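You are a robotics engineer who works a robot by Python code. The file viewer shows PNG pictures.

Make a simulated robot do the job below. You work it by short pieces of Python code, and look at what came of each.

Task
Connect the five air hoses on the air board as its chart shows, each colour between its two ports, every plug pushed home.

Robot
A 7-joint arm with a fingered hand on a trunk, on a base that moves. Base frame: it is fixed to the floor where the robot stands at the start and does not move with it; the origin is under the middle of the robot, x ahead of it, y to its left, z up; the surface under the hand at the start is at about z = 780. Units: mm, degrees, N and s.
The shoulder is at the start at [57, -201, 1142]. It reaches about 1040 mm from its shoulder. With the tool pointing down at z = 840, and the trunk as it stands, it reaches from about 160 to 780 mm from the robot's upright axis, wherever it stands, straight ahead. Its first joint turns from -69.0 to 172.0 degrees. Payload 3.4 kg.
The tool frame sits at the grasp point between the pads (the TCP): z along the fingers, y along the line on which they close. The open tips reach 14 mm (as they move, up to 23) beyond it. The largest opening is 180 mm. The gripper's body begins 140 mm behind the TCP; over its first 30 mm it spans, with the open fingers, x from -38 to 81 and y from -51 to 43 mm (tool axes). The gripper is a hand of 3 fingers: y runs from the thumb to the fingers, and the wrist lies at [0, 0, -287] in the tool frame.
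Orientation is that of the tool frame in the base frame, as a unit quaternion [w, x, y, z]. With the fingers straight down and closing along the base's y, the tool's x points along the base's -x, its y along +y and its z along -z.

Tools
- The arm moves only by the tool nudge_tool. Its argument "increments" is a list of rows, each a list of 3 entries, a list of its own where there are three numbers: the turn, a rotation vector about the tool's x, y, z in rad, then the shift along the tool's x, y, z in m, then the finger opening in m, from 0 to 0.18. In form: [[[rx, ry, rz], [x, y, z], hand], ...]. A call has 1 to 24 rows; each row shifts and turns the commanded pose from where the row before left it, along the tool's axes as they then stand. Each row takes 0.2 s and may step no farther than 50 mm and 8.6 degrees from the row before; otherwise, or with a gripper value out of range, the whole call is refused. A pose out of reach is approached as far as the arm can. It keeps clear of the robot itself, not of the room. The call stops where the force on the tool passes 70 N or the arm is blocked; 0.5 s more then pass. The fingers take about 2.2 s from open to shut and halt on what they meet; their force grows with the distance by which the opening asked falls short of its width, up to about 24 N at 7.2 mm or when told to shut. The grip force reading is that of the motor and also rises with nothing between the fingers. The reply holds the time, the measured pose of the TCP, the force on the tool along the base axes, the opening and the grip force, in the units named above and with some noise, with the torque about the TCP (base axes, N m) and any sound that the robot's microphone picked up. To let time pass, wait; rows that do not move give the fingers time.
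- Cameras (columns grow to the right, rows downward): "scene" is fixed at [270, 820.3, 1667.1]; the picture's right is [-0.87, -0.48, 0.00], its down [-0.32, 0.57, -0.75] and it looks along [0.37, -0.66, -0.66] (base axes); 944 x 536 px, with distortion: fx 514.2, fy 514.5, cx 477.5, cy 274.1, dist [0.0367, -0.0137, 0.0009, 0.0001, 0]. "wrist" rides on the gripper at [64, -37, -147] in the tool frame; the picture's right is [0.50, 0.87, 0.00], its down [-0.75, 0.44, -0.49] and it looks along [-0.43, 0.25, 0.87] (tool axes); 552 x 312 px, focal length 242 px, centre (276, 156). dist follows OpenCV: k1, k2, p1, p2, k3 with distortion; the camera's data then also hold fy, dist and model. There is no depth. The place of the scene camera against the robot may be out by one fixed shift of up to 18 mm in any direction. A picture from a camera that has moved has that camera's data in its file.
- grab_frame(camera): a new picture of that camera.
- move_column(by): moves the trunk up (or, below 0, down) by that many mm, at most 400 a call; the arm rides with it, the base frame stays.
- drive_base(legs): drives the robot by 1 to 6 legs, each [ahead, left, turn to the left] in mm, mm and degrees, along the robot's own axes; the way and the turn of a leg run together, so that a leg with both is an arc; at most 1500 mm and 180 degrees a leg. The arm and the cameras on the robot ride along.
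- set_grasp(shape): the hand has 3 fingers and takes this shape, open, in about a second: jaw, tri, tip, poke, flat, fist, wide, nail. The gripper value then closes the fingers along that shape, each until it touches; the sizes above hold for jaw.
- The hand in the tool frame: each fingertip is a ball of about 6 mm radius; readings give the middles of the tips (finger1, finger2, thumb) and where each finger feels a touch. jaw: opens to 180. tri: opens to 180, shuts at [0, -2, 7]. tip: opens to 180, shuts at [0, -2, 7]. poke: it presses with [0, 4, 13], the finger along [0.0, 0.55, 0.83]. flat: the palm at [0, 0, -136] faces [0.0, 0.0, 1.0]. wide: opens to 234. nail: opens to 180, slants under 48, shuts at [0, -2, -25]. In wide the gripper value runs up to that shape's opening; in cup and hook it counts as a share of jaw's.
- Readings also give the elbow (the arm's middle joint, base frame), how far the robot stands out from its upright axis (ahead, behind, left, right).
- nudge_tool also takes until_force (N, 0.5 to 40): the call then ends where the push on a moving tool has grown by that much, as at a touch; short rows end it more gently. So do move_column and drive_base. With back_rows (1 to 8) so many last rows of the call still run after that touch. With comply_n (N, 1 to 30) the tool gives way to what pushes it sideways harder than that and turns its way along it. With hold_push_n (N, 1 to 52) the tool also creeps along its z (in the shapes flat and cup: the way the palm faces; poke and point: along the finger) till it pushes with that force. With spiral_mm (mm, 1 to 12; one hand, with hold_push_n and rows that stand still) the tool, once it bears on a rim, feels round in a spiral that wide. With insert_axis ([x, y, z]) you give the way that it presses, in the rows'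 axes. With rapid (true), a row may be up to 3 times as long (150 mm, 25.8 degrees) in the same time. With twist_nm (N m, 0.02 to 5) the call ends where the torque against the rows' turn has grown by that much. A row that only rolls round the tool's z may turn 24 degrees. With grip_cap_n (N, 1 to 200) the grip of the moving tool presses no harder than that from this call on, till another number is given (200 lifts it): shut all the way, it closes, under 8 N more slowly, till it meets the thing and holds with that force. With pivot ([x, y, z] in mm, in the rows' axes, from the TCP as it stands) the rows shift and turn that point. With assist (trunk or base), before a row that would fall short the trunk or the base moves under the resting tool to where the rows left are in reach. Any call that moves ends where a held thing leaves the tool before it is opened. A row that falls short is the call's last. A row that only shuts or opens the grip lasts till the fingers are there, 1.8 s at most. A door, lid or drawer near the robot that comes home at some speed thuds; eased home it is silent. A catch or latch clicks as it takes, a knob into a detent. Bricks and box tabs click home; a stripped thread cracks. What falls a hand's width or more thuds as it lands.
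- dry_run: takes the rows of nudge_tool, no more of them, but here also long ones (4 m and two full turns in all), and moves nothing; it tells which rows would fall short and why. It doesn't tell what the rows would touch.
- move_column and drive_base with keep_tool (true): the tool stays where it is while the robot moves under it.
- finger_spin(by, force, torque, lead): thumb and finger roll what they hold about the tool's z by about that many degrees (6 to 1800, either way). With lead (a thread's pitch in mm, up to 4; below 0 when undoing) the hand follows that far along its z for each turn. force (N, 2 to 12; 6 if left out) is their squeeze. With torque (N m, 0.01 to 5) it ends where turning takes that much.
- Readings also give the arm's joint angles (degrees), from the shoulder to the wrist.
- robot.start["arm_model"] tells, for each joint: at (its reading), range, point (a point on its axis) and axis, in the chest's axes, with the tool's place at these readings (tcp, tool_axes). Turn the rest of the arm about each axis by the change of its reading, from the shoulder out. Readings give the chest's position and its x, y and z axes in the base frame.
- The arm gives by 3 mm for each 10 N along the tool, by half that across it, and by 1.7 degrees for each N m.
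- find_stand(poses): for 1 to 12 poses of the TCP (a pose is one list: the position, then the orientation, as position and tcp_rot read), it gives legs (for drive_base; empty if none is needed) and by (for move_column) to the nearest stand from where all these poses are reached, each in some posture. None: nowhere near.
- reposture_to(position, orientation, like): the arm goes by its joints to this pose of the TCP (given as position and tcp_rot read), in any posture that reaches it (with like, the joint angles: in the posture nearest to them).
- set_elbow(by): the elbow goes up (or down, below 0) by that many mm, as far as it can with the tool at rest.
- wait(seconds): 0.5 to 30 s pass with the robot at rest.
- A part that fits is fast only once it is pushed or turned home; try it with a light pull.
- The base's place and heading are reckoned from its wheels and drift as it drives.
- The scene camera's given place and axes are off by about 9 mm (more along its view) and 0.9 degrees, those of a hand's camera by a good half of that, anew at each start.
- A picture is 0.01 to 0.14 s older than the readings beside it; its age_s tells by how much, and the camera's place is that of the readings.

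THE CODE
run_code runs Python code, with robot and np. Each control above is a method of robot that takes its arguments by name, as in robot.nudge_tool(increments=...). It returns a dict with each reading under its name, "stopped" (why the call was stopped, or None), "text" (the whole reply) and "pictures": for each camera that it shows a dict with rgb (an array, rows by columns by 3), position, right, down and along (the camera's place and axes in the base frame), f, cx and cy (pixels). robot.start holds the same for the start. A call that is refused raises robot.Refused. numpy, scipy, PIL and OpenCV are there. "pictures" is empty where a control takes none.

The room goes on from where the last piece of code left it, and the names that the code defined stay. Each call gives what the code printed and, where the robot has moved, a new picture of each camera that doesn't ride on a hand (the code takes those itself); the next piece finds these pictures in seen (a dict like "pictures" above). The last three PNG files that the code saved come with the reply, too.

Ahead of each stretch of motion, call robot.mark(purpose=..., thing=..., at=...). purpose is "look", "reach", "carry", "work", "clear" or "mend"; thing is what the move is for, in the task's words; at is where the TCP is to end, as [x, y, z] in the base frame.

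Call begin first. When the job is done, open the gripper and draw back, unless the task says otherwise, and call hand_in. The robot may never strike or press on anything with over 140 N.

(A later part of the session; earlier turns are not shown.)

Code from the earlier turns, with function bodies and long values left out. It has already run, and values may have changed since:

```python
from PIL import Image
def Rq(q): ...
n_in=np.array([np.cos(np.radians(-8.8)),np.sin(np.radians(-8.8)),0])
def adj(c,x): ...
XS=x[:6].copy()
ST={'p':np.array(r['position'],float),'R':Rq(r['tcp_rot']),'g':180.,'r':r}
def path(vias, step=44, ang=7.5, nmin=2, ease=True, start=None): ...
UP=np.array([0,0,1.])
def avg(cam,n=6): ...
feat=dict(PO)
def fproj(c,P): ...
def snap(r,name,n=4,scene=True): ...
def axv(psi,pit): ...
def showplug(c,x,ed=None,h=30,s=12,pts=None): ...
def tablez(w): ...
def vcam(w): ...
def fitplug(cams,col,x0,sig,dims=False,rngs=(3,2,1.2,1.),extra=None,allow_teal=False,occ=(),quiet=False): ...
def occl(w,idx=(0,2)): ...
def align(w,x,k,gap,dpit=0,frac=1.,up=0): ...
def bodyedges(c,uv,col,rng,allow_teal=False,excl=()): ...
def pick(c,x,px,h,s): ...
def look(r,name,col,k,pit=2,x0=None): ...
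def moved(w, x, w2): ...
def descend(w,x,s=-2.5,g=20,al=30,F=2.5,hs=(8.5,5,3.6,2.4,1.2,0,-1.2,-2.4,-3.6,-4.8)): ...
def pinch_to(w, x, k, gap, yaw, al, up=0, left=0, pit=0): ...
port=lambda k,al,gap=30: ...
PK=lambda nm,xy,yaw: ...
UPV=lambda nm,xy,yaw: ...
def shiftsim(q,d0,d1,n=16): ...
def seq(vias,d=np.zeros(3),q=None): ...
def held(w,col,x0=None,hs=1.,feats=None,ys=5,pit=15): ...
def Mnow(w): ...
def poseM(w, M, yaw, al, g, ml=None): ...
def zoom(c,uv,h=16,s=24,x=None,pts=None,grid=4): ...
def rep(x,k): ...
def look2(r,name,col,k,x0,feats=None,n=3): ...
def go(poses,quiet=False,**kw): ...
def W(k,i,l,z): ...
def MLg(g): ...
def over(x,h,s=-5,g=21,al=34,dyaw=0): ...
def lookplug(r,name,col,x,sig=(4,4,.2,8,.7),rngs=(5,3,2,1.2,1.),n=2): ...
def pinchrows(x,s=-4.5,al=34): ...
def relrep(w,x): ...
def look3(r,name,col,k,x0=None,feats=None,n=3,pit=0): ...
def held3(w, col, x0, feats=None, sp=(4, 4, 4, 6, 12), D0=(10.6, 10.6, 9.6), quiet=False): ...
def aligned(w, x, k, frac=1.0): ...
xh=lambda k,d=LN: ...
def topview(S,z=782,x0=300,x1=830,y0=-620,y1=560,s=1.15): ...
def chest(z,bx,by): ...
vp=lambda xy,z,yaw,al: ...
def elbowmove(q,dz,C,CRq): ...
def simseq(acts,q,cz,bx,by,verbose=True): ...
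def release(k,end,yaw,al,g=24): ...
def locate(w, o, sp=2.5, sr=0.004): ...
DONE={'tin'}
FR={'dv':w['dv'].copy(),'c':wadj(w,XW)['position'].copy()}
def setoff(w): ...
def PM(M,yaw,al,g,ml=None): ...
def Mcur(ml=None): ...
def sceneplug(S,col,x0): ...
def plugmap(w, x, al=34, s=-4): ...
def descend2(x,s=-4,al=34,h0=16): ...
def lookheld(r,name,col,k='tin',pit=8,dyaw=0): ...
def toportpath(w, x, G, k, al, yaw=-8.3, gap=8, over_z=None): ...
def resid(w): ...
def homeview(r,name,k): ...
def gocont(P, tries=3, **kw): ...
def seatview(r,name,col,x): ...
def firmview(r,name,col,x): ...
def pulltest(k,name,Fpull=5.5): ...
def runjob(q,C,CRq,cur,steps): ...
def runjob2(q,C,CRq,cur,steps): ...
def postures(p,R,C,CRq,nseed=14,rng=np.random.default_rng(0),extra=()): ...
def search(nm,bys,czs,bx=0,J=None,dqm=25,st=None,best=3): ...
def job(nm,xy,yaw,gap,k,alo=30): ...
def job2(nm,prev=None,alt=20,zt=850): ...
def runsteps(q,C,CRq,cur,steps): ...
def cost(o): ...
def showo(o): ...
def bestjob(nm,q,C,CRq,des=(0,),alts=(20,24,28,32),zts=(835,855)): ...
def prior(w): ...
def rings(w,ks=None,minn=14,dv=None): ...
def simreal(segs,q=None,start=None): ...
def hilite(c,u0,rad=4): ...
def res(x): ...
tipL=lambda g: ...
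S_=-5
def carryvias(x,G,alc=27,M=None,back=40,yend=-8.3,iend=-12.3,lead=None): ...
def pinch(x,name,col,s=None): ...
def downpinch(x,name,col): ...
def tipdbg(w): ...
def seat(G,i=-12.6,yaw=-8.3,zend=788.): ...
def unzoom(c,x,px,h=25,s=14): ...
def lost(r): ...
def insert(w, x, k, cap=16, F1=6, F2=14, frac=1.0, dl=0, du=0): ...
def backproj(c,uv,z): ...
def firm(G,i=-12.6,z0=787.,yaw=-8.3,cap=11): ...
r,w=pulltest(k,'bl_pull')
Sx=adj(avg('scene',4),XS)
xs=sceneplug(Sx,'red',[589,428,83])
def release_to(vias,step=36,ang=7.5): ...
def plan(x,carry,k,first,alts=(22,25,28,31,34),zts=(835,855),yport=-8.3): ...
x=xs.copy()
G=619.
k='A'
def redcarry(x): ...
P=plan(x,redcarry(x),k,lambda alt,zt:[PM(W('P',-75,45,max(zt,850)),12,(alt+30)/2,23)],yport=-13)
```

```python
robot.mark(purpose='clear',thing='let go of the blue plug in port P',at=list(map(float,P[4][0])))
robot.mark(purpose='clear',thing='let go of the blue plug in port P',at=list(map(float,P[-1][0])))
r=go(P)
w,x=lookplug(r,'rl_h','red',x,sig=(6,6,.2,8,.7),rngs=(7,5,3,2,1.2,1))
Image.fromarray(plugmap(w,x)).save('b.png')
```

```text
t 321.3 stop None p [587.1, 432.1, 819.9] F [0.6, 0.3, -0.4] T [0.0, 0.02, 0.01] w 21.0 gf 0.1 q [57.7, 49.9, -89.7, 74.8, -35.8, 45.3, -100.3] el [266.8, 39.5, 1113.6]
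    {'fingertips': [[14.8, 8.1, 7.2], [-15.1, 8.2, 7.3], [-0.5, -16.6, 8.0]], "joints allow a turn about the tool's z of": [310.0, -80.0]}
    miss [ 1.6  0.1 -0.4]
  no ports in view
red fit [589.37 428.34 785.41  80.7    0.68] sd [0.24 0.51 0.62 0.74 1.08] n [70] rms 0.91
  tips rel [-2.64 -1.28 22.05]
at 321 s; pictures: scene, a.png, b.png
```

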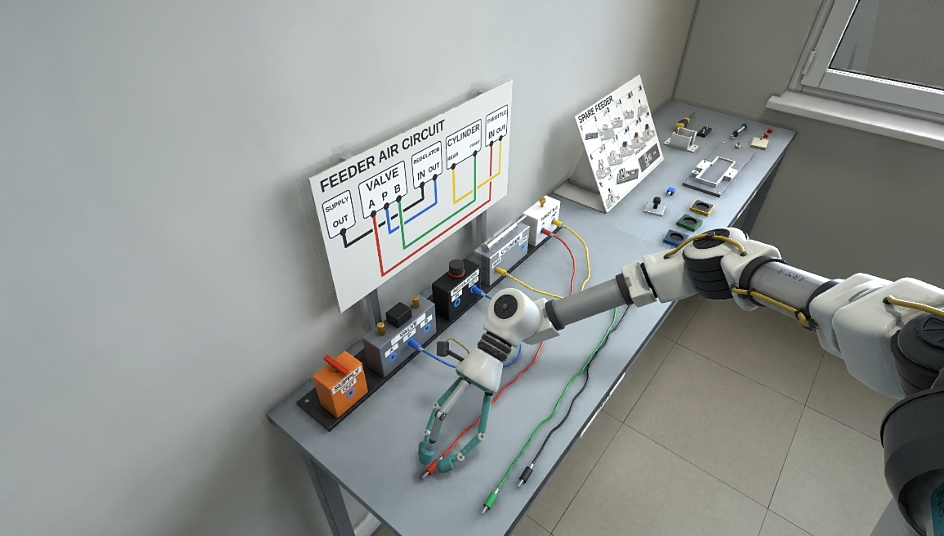

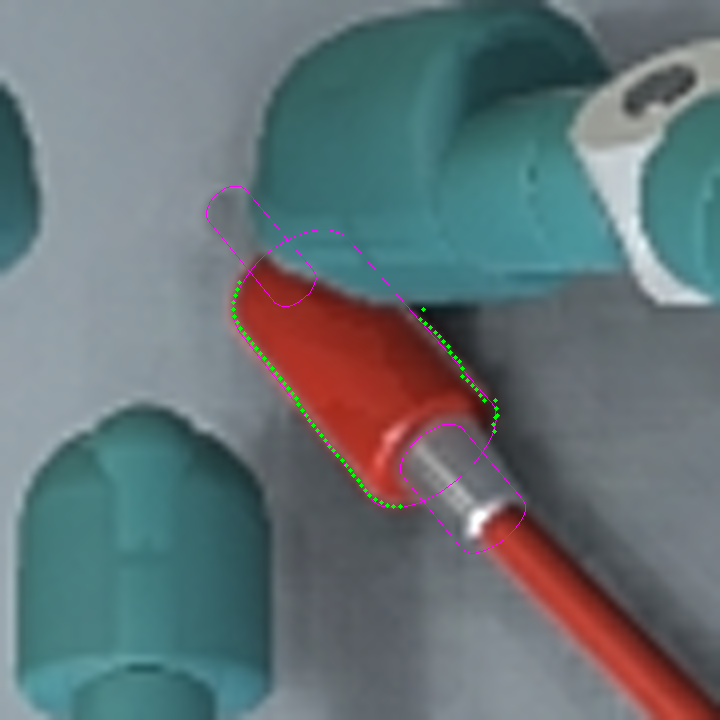

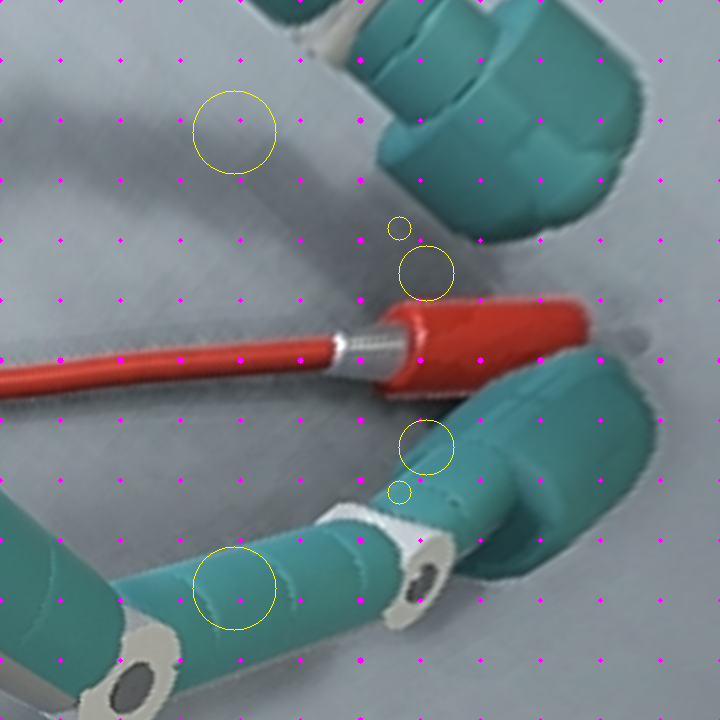

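```python
x[3]=81.8
robot.mark(purpose='reach',thing='the free red plug',at=list(map(float,over(x,-1,S_)[0])))
r,w,x,ok=downpinch(x,'rl','red')
```

```text
t 322.6 stop None p [586.0, 429.6, 797.8] F [-0.5, 0.2, 0.6] T [-0.01, 0.02, 0.04] w 21.0 gf 0.0 q [55.1, 49.1, -88.9, 73.2, -35.0, 44.4, -102.5] el [260.8, 42.7, 1103.8]
    {'fingertips': [[14.8, 8.1, 7.2], [-15.1, 8.2, 7.3], [-0.5, -16.6, 8.0]], 'touch': [[22.5, 17.0, 7.6], [-22.0, 16.3, 6.8], None], "joints allow a turn about the tool's z of": [310.0, -80.0]}
    miss [ 2.  -0.3  0.5]
  no ports in view
red fit [589.95 428.04 785.27  80.82   0.16] sd [0.15 0.41 0.37 0.5  0.66] n [85] rms 0.83
  tips rel [-3.95  1.08 -1.41]
t 323.7 stop None p [586.4, 426.9, 795.0] F [0.1, 0.9, 1.0] T [0.0, 0.01, -0.01] w 13.9 gf 2.4 q [54.8, 49.4, -88.8, 73.4, -35.2, 43.7, -102.5] el [261.6, 42.3, 1104.3]
    {'fingertips': [[12.4, 5.1, 6.7], [-11.1, 5.0, 7.0], [0.4, -11.0, 6.1]], 'touch': [[9.7, 6.6, 7.3], [-9.2, 7.2, 7.3], None], "joints allow a turn about the tool's z of": [310.0, -80.0]}
    miss [ 1.6 -0.4  0.3]
  no ports in view
red fit [590.21 427.09 786.13  80.04  -1.16] sd [0.35 0.9  0.91 1.12 1.93] n [50] rms 0.77
  tips in plug frame [[-5.3, -12.1, 0.2], [-5.6, 11.4, 0.1], [2.6, 0.1, 14.0]]
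at 324 s; pictures: scene, a.png, b.png
```

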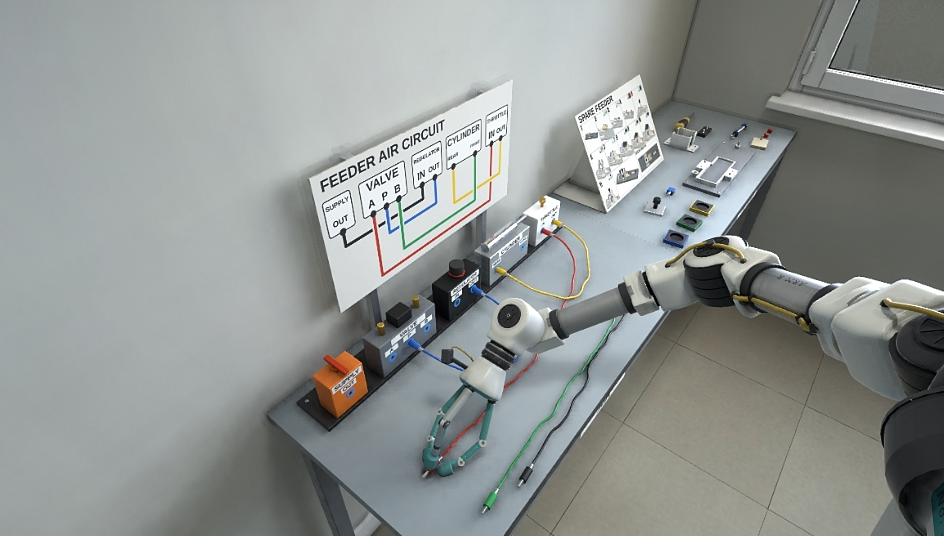

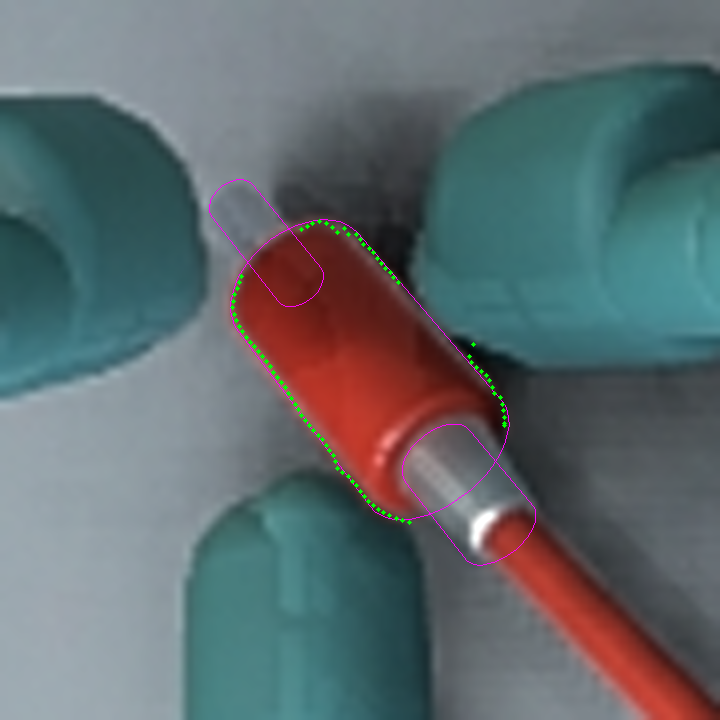

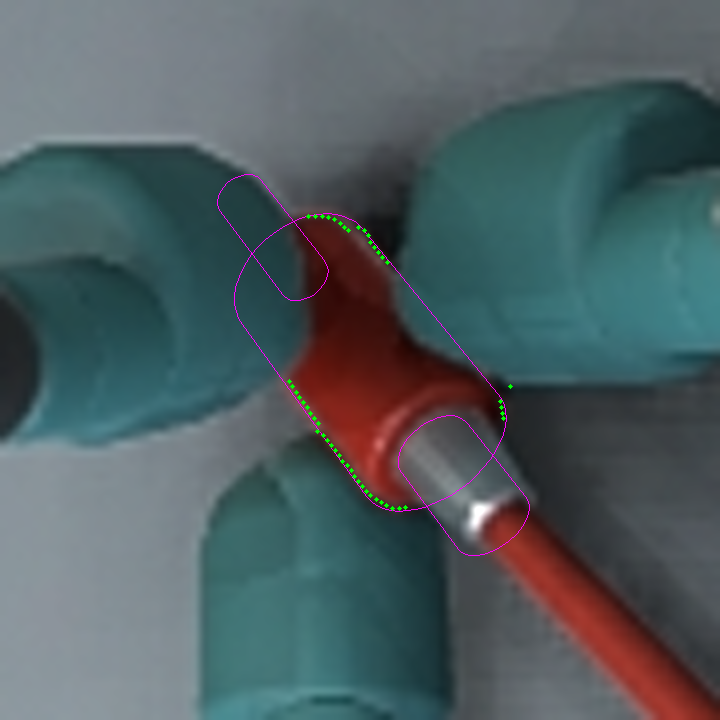

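```python
P=path(redcarry(x),step=24,ang=5.5);showo(simreal([('carry',P)]));print(len(P))
robot.mark(purpose='carry',thing='the red plug to port A',at=list(map(float,P[-1][0])))
r=gocont(P)
w,x=lookheld(r,'rl_g','red',dyaw=5)
Sx=adj(avg('scene',4),XS);Image.fromarray(showplug(Sx,x,None,25,14)).save('c.png');print(tipdbg(w))
```

```text
carry    40   40  -72   86  -14  -36  -97 |  243   85 1029 sv 0.19 e 0 z 1026..1099 dq 7
17
t 324.6 stop stopped in row 3: the held thing left the tool; the commanded pose is now the measured one p [586.1, 426.5, 799.4] F [0.4, -0.9, -1.0] T [0.04, 0.01, -0.02] w 14.5 gf 2.5 q [53.2, 49.6, -86.9, 73.4, -33.5, 44.3, -104.1] el [255.6, 39.9, 1094.6]
    {'fingertips': [[12.4, 5.1, 6.7], [-11.8, 4.7, 6.6], [0.4, -11.0, 6.1]], 'touch': [[7.3, 6.4, 7.5], [-7.6, 5.6, 6.1], None], "joints allow a turn about the tool's z of": [320.0, -80.0], 'stopped in row 3': 'the held thing left the tool; the commanded pose is now the measured one'}
    miss [-180.    78.3  -12.5]
t 328.9 stop None p [766.7, 350.4, 813.4] F [0.3, -0.3, 0.1] T [-0.02, -0.03, -0.01] w 14.5 gf 2.6 q [40.2, 40.1, -72.3, 87.2, -14.5, -37.2, -97.6] el [243.8, 87.9, 1024.9]
    {'fingertips': [[12.4, 5.1, 6.7], [-11.8, 6.1, 7.3], [0.4, -11.0, 6.1]], 'touch': [[7.3, 5.1, 7.2], [-6.8, 6.0, 7.1], None], "joints allow a turn about the tool's z of": [360.0, -140.0]}
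    miss [0.6 2.2 1.5]
  view [ -0.72 -11.52  -1.07] [ 0.04  0.11 -1.19] {'sup': 83, 'A': 141} res 0.0
red fit [775.66 339.29 803.51   9.72  10.89] sd [0.6  0.41 0.61 0.95 2.16] n [45] rms 0.5
  pinch at [-5.11  0.32  0.07] yaw off 0.6
  pinch [-16.3  619.53 -25.42] plug [-11.36 620.7  -24.48]
[array([-12.8, 607.6, -24.7]), array([-19.6, 630.9, -26. ]), array([ -9.2, 621.2, -10.3])]
at 329 s; pictures: scene, a.png, b.png, c.png
```

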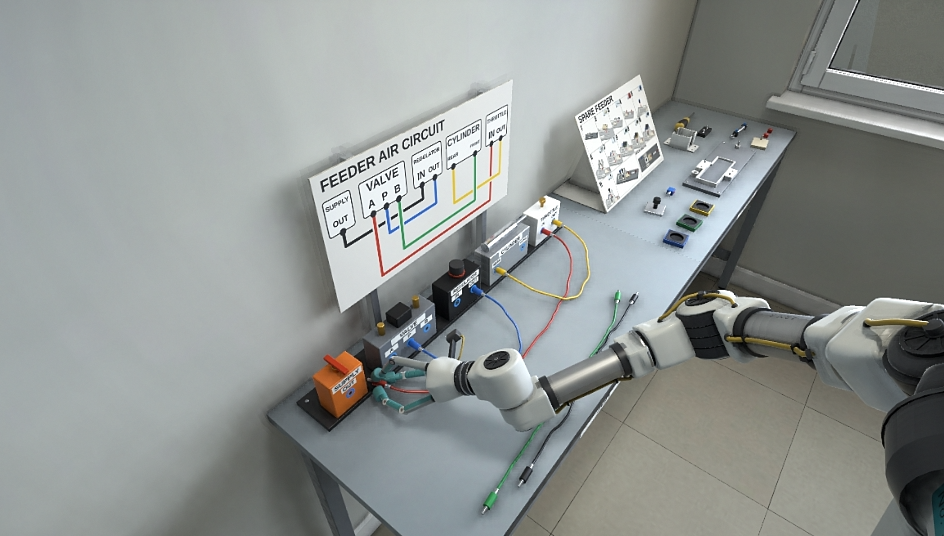

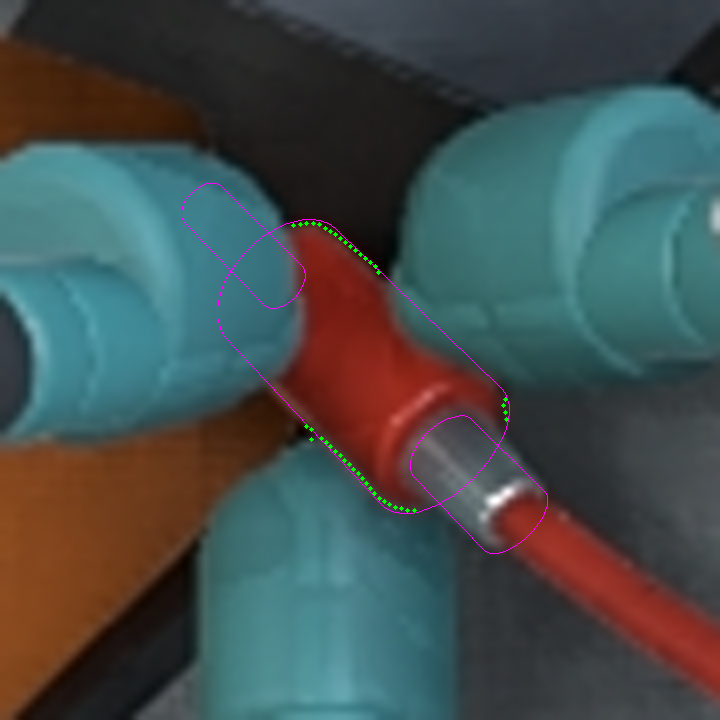

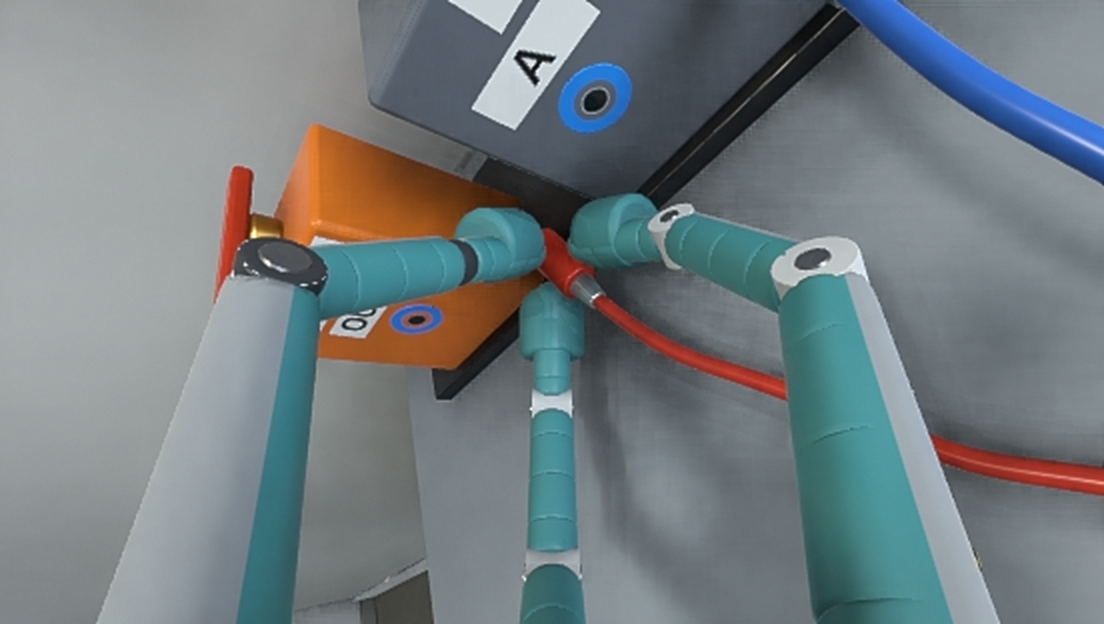

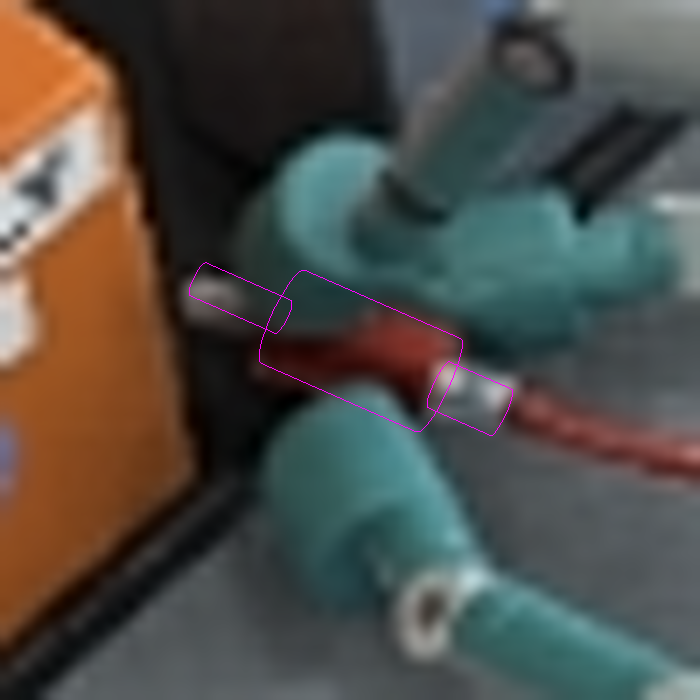

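```python
def seatlook(r,name,col,x0):
    w=snap(r,name,n=2,scene=False);locate(w,rings(w));c=vcam(w);Sx=adj(avg('scene',4),XS);print(tipdbg(w))
    x,ed=fitplug([c],col,x0,[3,3,.2,4,5],occ=occl(w),allow_teal=True,rngs=(3,2,1.2,1));relrep(w,x)
    Image.fromarray(np.hstack([showplug(c,x,ed[0],35,10),showplug(Sx,x,None,25,14)])).save('a.png');return w,x
r=seat(G,i=-15.4,yaw=8,zend=787.4)
w,x=seatlook(r,'rl_s','red',np.r_[W('tin',-10.5,G+1.3,795.5),11,6])
```

```text
t 330.1 stop None p [766.7, 348.4, 801.6] F [-1.5, 0.3, 4.1] T [0.02, -0.04, 0.0] w 14.8 gf 2.6 q [41.2, 39.7, -73.6, 85.9, -11.6, -37.0, -99.0] el [249.0, 89.9, 1031.1]
    {'fingertips': [[12.4, 5.1, 6.7], [-11.7, 4.8, 6.8], [0.4, -11.0, 6.1]], 'touch': [[7.1, 5.1, 6.2], [-6.7, 5.1, 7.2], [-0.4, -7.4, 8.9]], "joints allow a turn about the tool's z of": [360.0, -140.0]}
    miss [-0.5  0.8  4.8]
  view [ -2.2  -10.98  -1.46] [ 0.12  0.12 -1.2 ] {'sup': 73, 'A': 151} res 0.0
[array([-11.8, 605.8, -36.9]), array([-18.4, 629. , -36.8]), array([ -7.8, 619.5, -22.8])]
red fit [774.68 336.22 795.58  12.63  13.68] sd [0.43 0.22 0.22 2.11 5.74] n [49] rms 0.83
  tips in plug frame [[-5.1, -11.0, -3.4], [-3.0, 13.0, -3.8], [6.6, 0.4, 8.3]]
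at 330 s; pictures: scene, a.png
```

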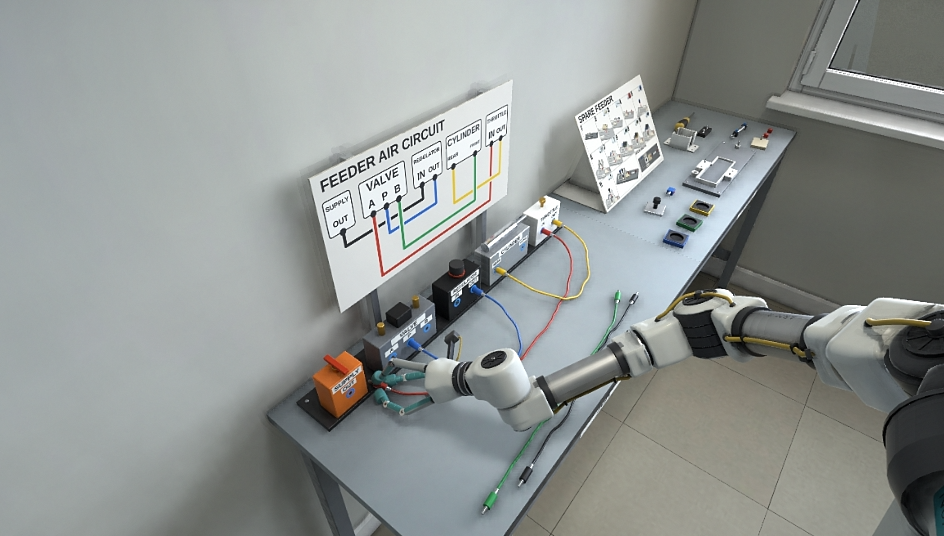

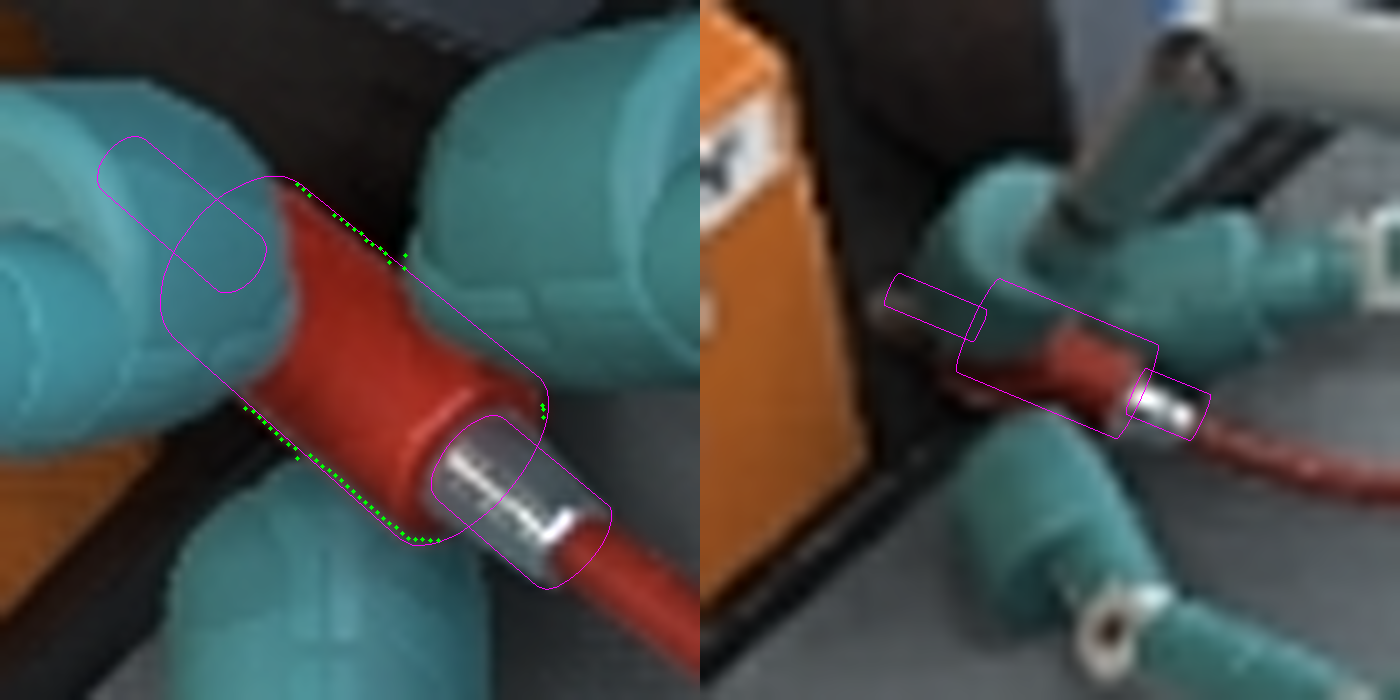

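```python
G=620.
r=gocont([PM(W('tin',i,G,z),yw,al,11) for i,z,yw,al in ((-14.6,790.5,5.5,32),(-13,791.5,2,33.5),(-12,790,0,34),(-12,787,0,34))])
w,x=seatlook(r,'rl_s2','red',np.r_[W('tin',-7,G,795.5),4,6])
def depth(r,pit):
    T=np.array(r['fingertips'],float);tc=np.array(r['touch'][2],float);n=(tc-T[2])/np.linalg.norm(tc-T[2]);al=np.degrees(np.arcsin(-Rq(r['tcp_rot'])[2,2]))+pit
    u=np.array([0,np.cos(np.radians(al)),np.sin(np.radians(al))]);return [round((T[i]-T[2])@u-11.3,1) for i in (0,1)]
print('fingers below axis',depth(r,x[4]),depth(r,4))
```

```text
t 331.7 stop None p [769.6, 349.1, 802.0] F [-1.0, -1.8, 5.6] T [0.01, -0.07, -0.02] w 15.9 gf 2.6 q [43.0, 36.0, -74.1, 86.3, -7.1, -48.3, -98.9] el [264.9, 111.8, 1025.4]
    {'fingertips': [[12.4, 5.0, 6.1], [-11.2, 5.1, 7.6], [0.0, -12.6, 7.0]], 'touch': [[7.1, 3.6, 5.6], [-7.0, 2.9, 6.5], [-1.1, -9.0, 9.2]], "joints allow a turn about the tool's z of": [360.0, -130.0]}
    miss [-1.6  0.5  5.5]
  view [ -1.02 -10.54  -0.14] [ 0.14  0.09 -1.21] {'sup': 93, 'A': 151} res 0.0
[array([-10.9, 605.6, -36.8]), array([-13.2, 629.1, -37.9]), array([ -2.3, 619.5, -22.8])]
red fit [778.28 336.95 795.7    8.06   7.86] sd [0.5  0.2  0.33 1.73 4.84] n [55] rms 1.02
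  tips in plug frame [[-6.6, -11.9, -3.7], [-2.4, 11.3, -5.3], [7.3, -1.0, 8.6]]
fingers below axis [np.float64(1.3), np.float64(2.3)] [np.float64(2.1), np.float64(3.1)]
at 332 s; pictures: scene, a.png
```

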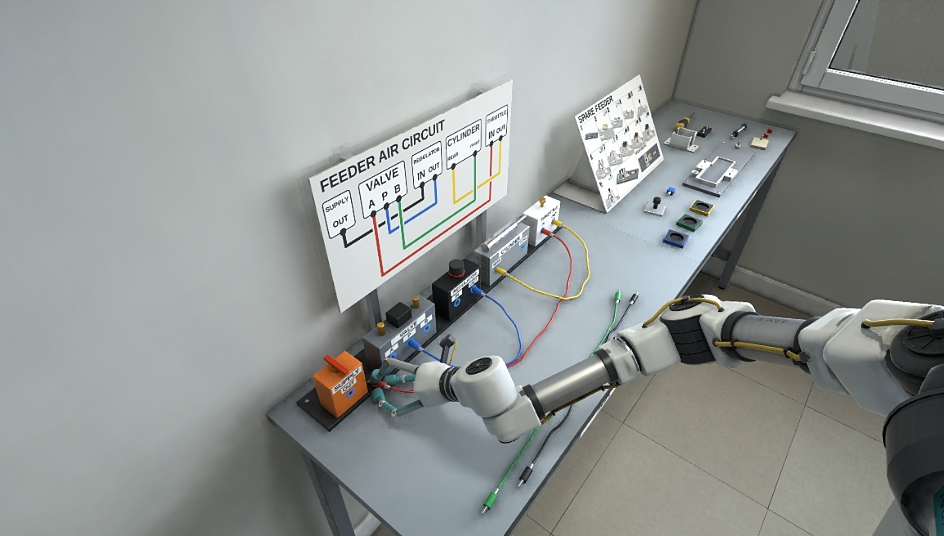

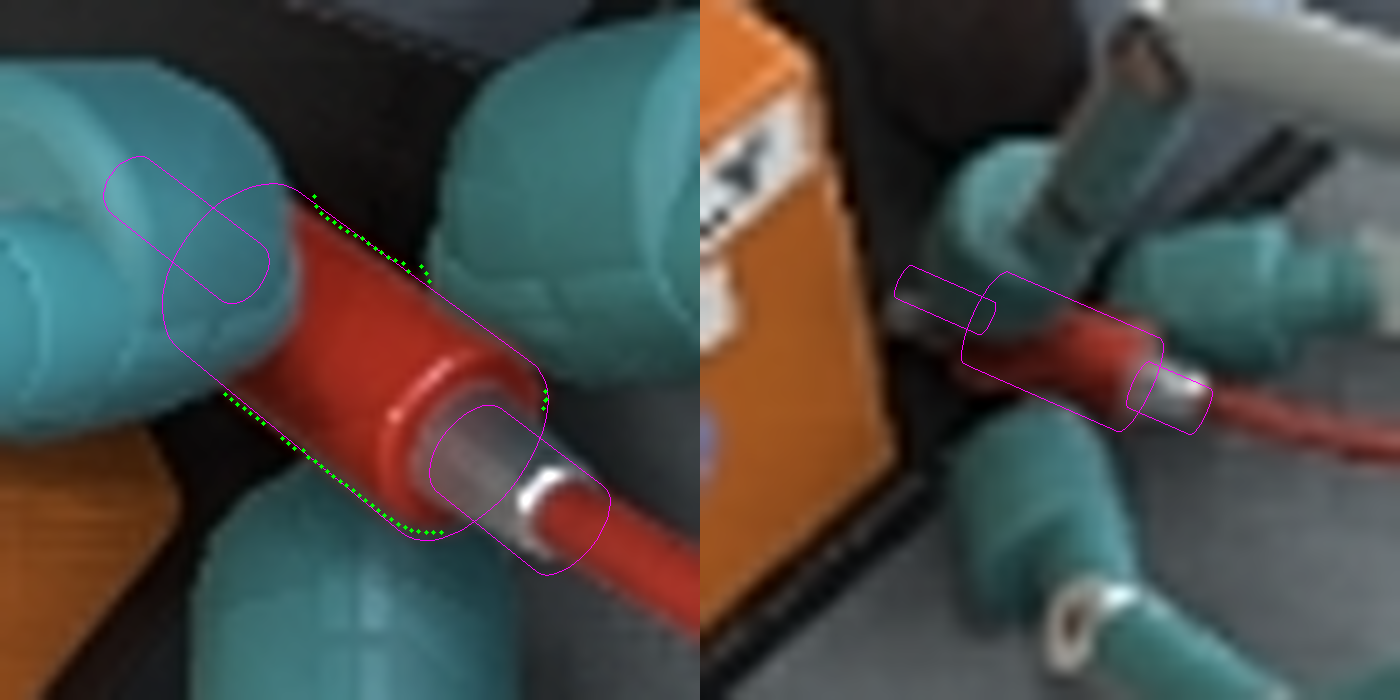

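```python
r=gocont([PM(W('tin',i,G,z),yw,al,11) for i,z,yw,al in ((-12.2,790.5,1.5,33.5),(-12.4,793.5,3,33),(-12.4,795,3,33))])
w=snap(r,'rl_s3',n=3,scene=False);locate(w,rings(w));c=vcam(w);Sx=adj(avg('scene',4),XS);print(tipdbg(w))
Image.fromarray(np.hstack([zoom(c,fproj(c,x[:3]+UP*3)[0],35,10),zoom(Sx,fproj(Sx,x[:3]+UP*3)[0],25,14)])).save('a.png')
```

```text
t 332.8 stop None p [770.7, 349.9, 806.6] F [-0.9, -0.1, -0.4] T [0.0, 0.01, 0.02] w 15.4 gf 2.5 q [43.2, 37.9, -74.4, 87.4, -7.2, -45.1, -99.9] el [261.0, 101.3, 1031.2]
    {'fingertips': [[11.3, 6.7, 7.0], [-12.1, 5.5, 7.3], [0.5, -12.2, 5.4]], 'touch': [[7.0, 5.1, 5.0], [-7.1, 4.7, 7.3], [-1.0, -6.4, 8.5]], "joints allow a turn about the tool's z of": [360.0, -130.0]}
    miss [0.1 1.4 2.1]
  view [ -1.28 -12.4   -0.3 ] [ 0.03  0.1  -1.16] {'sup': 89, 'A': 145} res 0.0
[array([-10.2, 606.8, -32.4]), array([-14. , 629.9, -31.7]), array([ -3.6, 619.3, -15.7])]
at 333 s; pictures: scene, a.png
```

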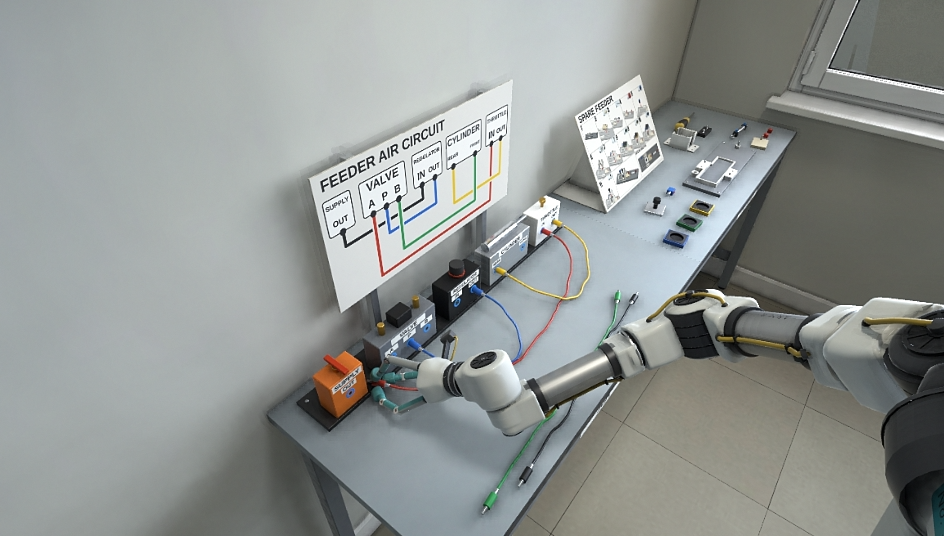

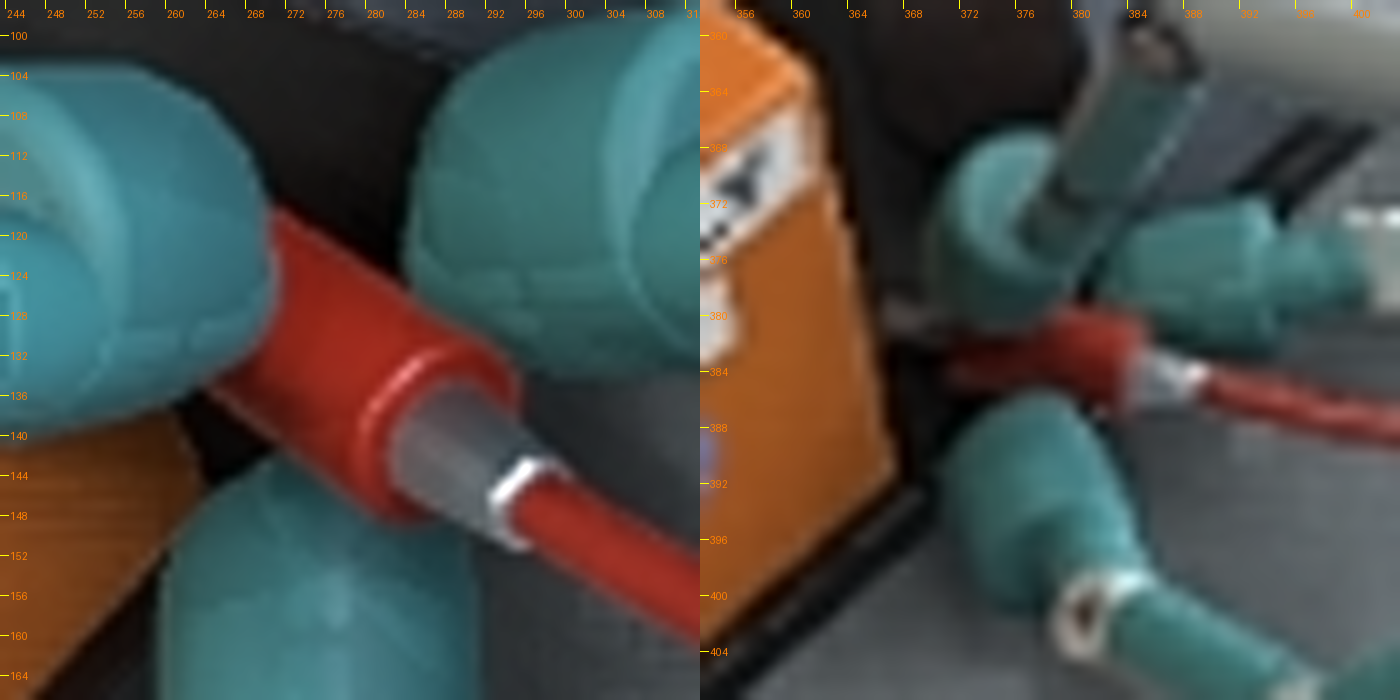

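```python
r=gocont([PM(W('tin',-12.6,G,791),3,33,11),PM(W('tin',-12.6,G,788),3,33,11)])
r=gocont([PM(W('tin',-12.6,G,787.6),3,33,6),PM(W('tin',-12.6,G,788.5),3,33,0),PM(W('tin',-12.6,G,791),3,31.5,0),PM(W('tin',-13,G,794),3,29,0)],grip_cap_n=7.5)
w,x=firmview(r,'rl_f','red',np.r_[W('tin',-8,G,799),13,0])
Sx=adj(avg('scene',4),XS);Image.fromarray(showplug(Sx,x,None,25,14)).save('b.png')
```

```text
t 333.6 stop None p [770.5, 347.7, 801.8] F [-1.1, 0.0, 1.8] T [0.01, -0.06, 0.0] w 16.3 gf 2.3 q [42.6, 37.5, -74.2, 86.4, -8.1, -44.4, -99.3] el [257.3, 104.5, 1028.9]
    {'fingertips': [[11.9, 5.8, 7.5], [-11.1, 4.4, 6.8], [0.5, -12.2, 5.4]], 'touch': [[6.9, 3.6, 5.3], [-8.0, 3.0, 6.5], [-1.2, -9.2, 9.0]], "joints allow a turn about the tool's z of": [360.0, -130.0]}
    miss [ 0.1 -0.8  4.3]
t 335.0 stop None p [770.0, 346.9, 806.2] F [-0.1, 0.3, 0.5] T [-0.01, 0.01, 0.01] w 16.3 gf 8.0 q [39.9, 37.4, -72.2, 85.5, -16.0, -42.5, -95.1] el [246.1, 102.3, 1020.2]
    {'fingertips': [[11.4, 3.4, 6.3], [-11.0, 4.1, 5.1], [-0.2, -11.2, 6.4]], 'touch': [[7.5, 3.9, 5.4], [-7.1, 3.5, 6.8], [-1.9, -6.4, 8.2]], "joints allow a turn about the tool's z of": [360.0, -130.0]}
    miss [ 0.6 -1.6  2.9]
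  view [ -2.03 -10.57  -1.08] [ 0.07  0.12 -1.15] {'sup': 89, 'A': 146} res 0.0
red fit [775.81 335.61 800.57  12.19   1.41] sd [1.34 0.63 0.82 2.18 5.91] n [43] rms 0.64
  tips in plug frame [[-3.0, -10.9, -3.2], [-0.9, 11.4, -3.4], [6.2, -0.5, 9.2]]
   [-10.68 617.07 -27.42]
at 335 s; pictures: scene, a.png, b.png
```

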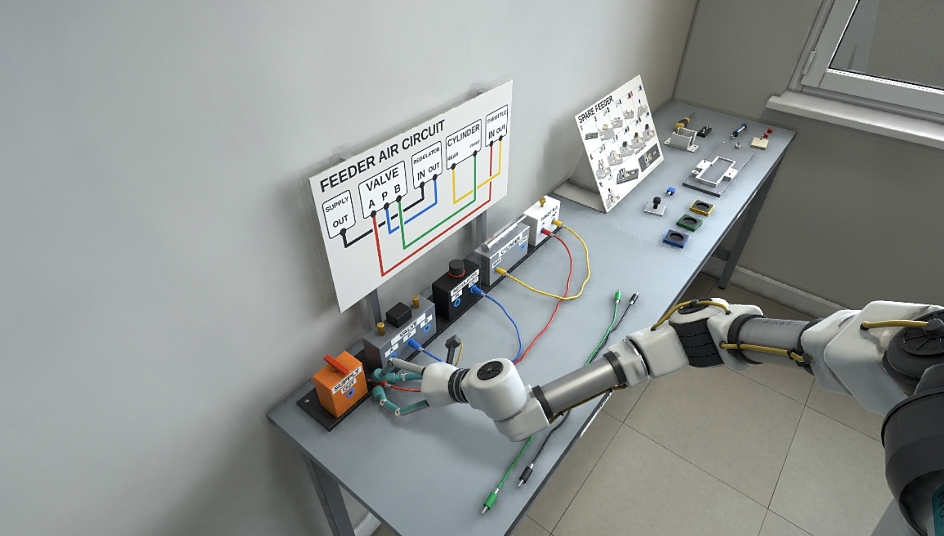

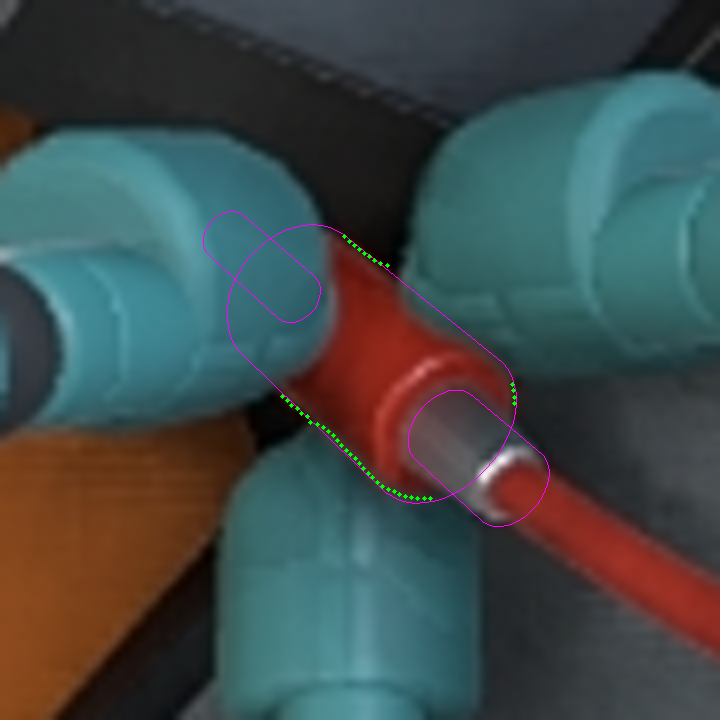

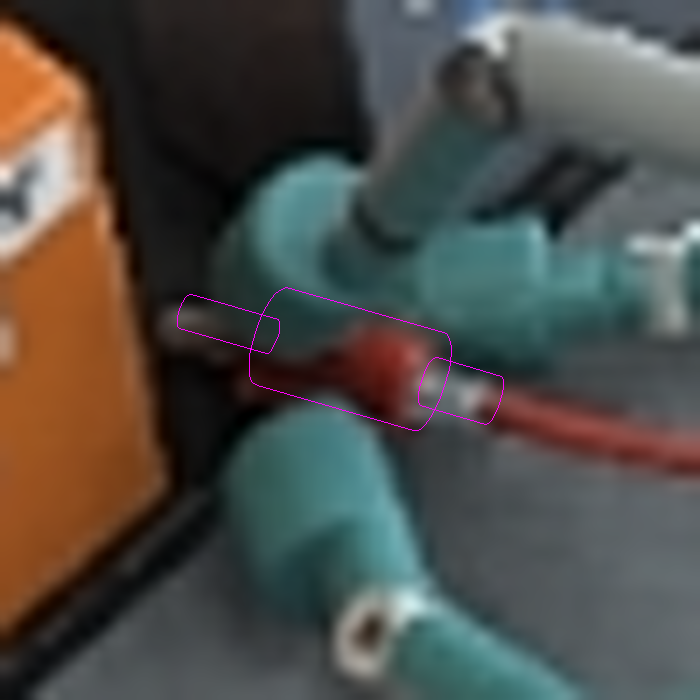

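```python
x[:3]+=np.array([2.4,.7,-.8]);x[3]=13;x[4]=0;k='A'
P=path(toportpath(w,x,617.5,k,28.5,-18),step=18,ang=4.5);showo(simreal([('port',P)]))
robot.mark(purpose='carry',thing='the red plug to port A',at=list(map(float,P[-1][0])))
r=gocont(P)
w,x=look3(r,'rl_t','red',k,x0=np.r_[W(k,-34,0,828),-8,0],n=4)
```

```text
port     36   33  -67   91  -17  -68  -90 |  242  123  998 sv 0.31 e 0 z 993..1017 dq 6
t 337.0 stop None p [739.8, 306.8, 833.7] F [0.4, 0.0, 0.1] T [0.01, 0.0, 0.03] w 16.0 gf 7.5 q [36.7, 33.1, -67.7, 91.4, -18.2, -68.9, -90.2] el [245.4, 128.5, 997.0]
    {'fingertips': [[11.4, 3.4, 6.3], [-11.0, 4.1, 5.1], [-0.1, -10.2, 5.6]], 'touch': [[7.5, 3.2, 5.1], [-7.2, 3.4, 6.4], [-0.7, -6.8, 8.5]], "joints allow a turn about the tool's z of": [330.0, -130.0]}
    miss [1.9 0.2 2.2]
  view [ -1.38 -10.09  -0.54] [ 0.12  0.1  -1.2 ] {'sup': 79, 'A': 35, 'P': 84} res 0.2
red fit [744.11 293.96 827.92  -8.94  -0.98] sd [1.04 0.16 0.69 1.06 2.9 ] n [44] rms 0.95
  tips in plug frame [[-2.9, -11.0, -2.6], [-0.7, 11.3, -2.7], [4.5, -0.5, 9.8]]
  tip (in,left,up) [-9.7   1.34 -0.53] yaw -0.6 pitch -1.0
at 337 s; pictures: scene, a.png, b.png
```

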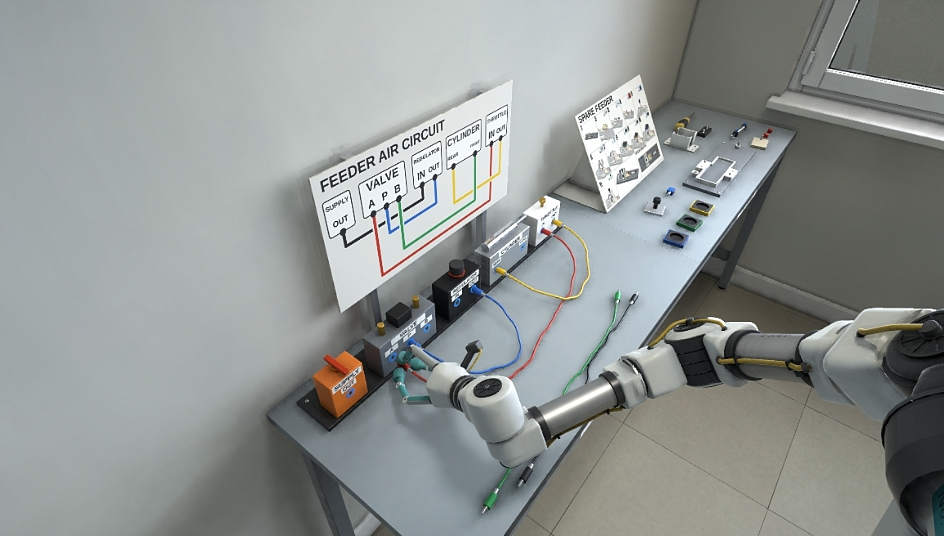

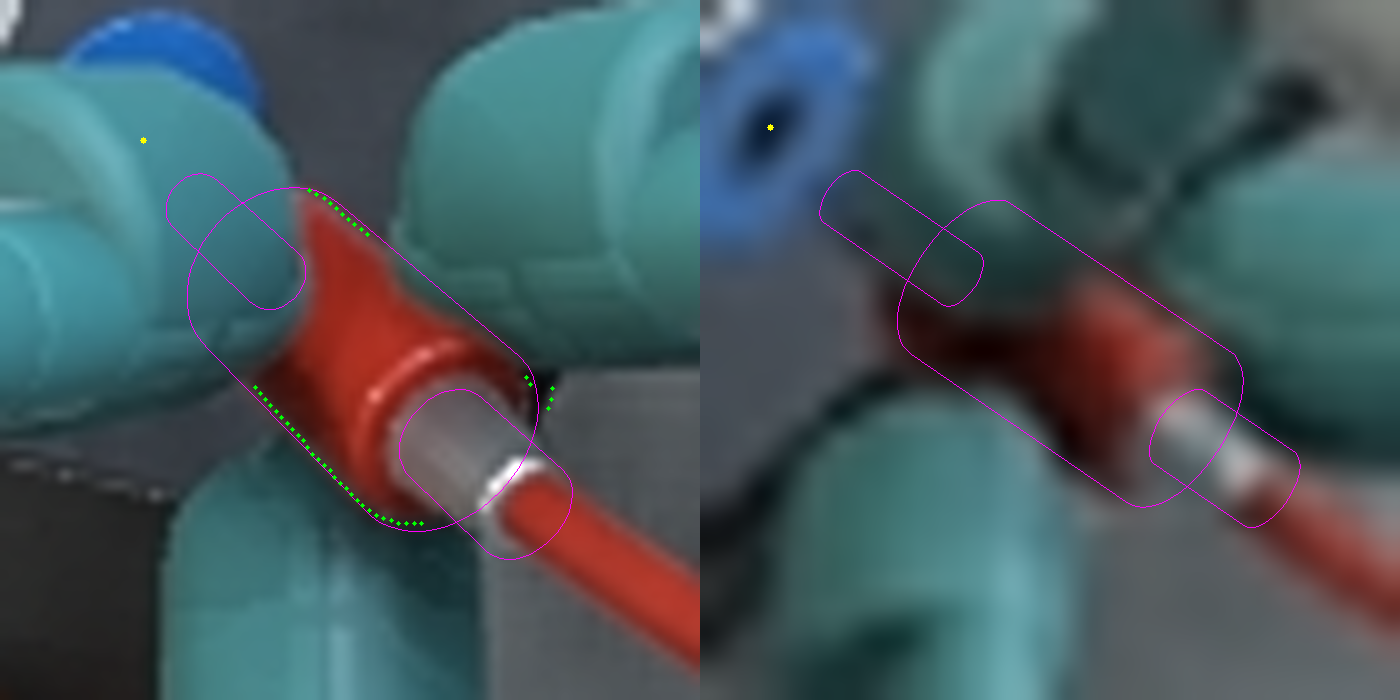

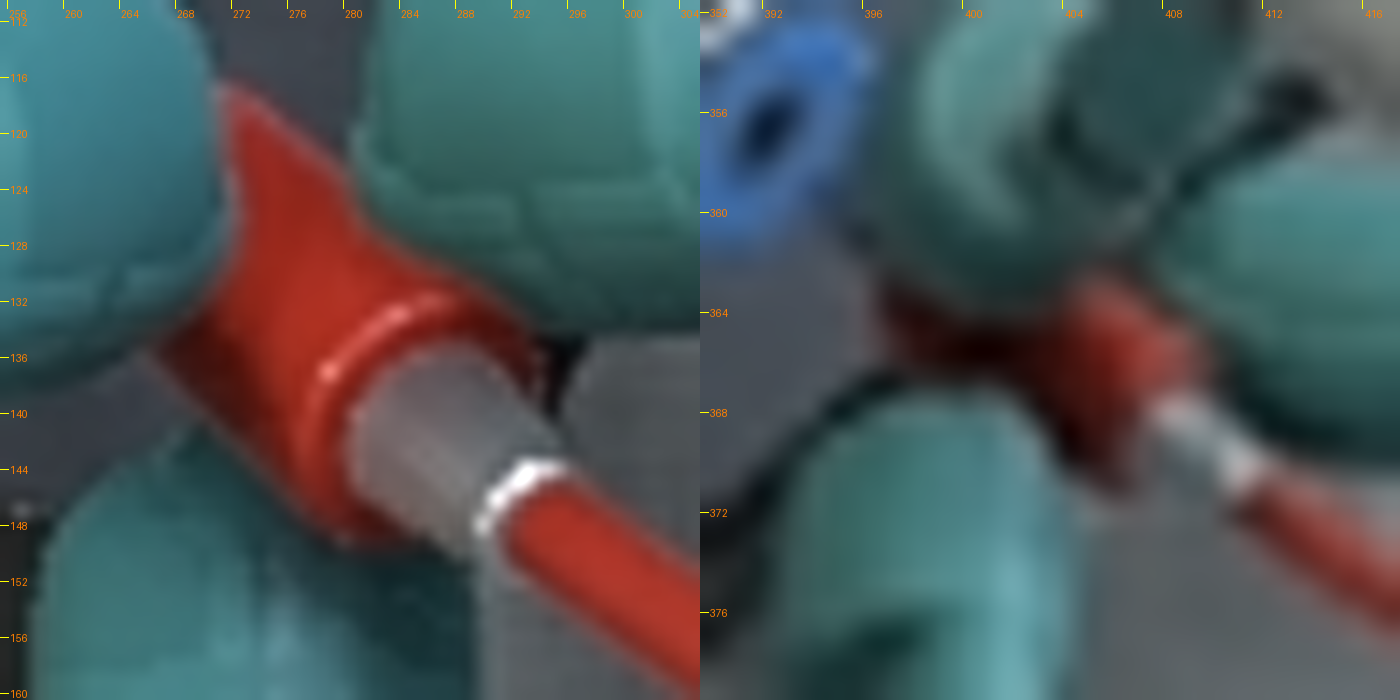

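```python
S=w['S'];c=vcam(w);hl=hilite(c,[292,145])
fe=[(S,26.3,np.array([394.2,359.0]),.9),(S,-22.5,np.array([411.6,371.0]),.3),(c,-20.25,hl+[.37,-.43],.6)]
x,ed=held3(w,'red',x,feats=fe);rep(x,k)
Image.fromarray(np.hstack([showplug(c,x,ed[0],35,10,pts=feat[k]),showplug(S,x,None,14,25,pts=feat[k])])).save('b.png')
```

```text
red fit [744.65 293.99 827.59  -8.98  -0.17] sd [0.75 0.14 0.58 0.67 1.65] n [45] rms 1.02
  tips in plug frame [[-3.4, -11.2, -2.2], [-1.3, 11.2, -2.4], [4.1, -0.6, 10.1]]
  tip (in,left,up) [-9.16  1.43 -0.48] yaw -0.7 pitch -0.2
at 337 s; pictures: b.png
```

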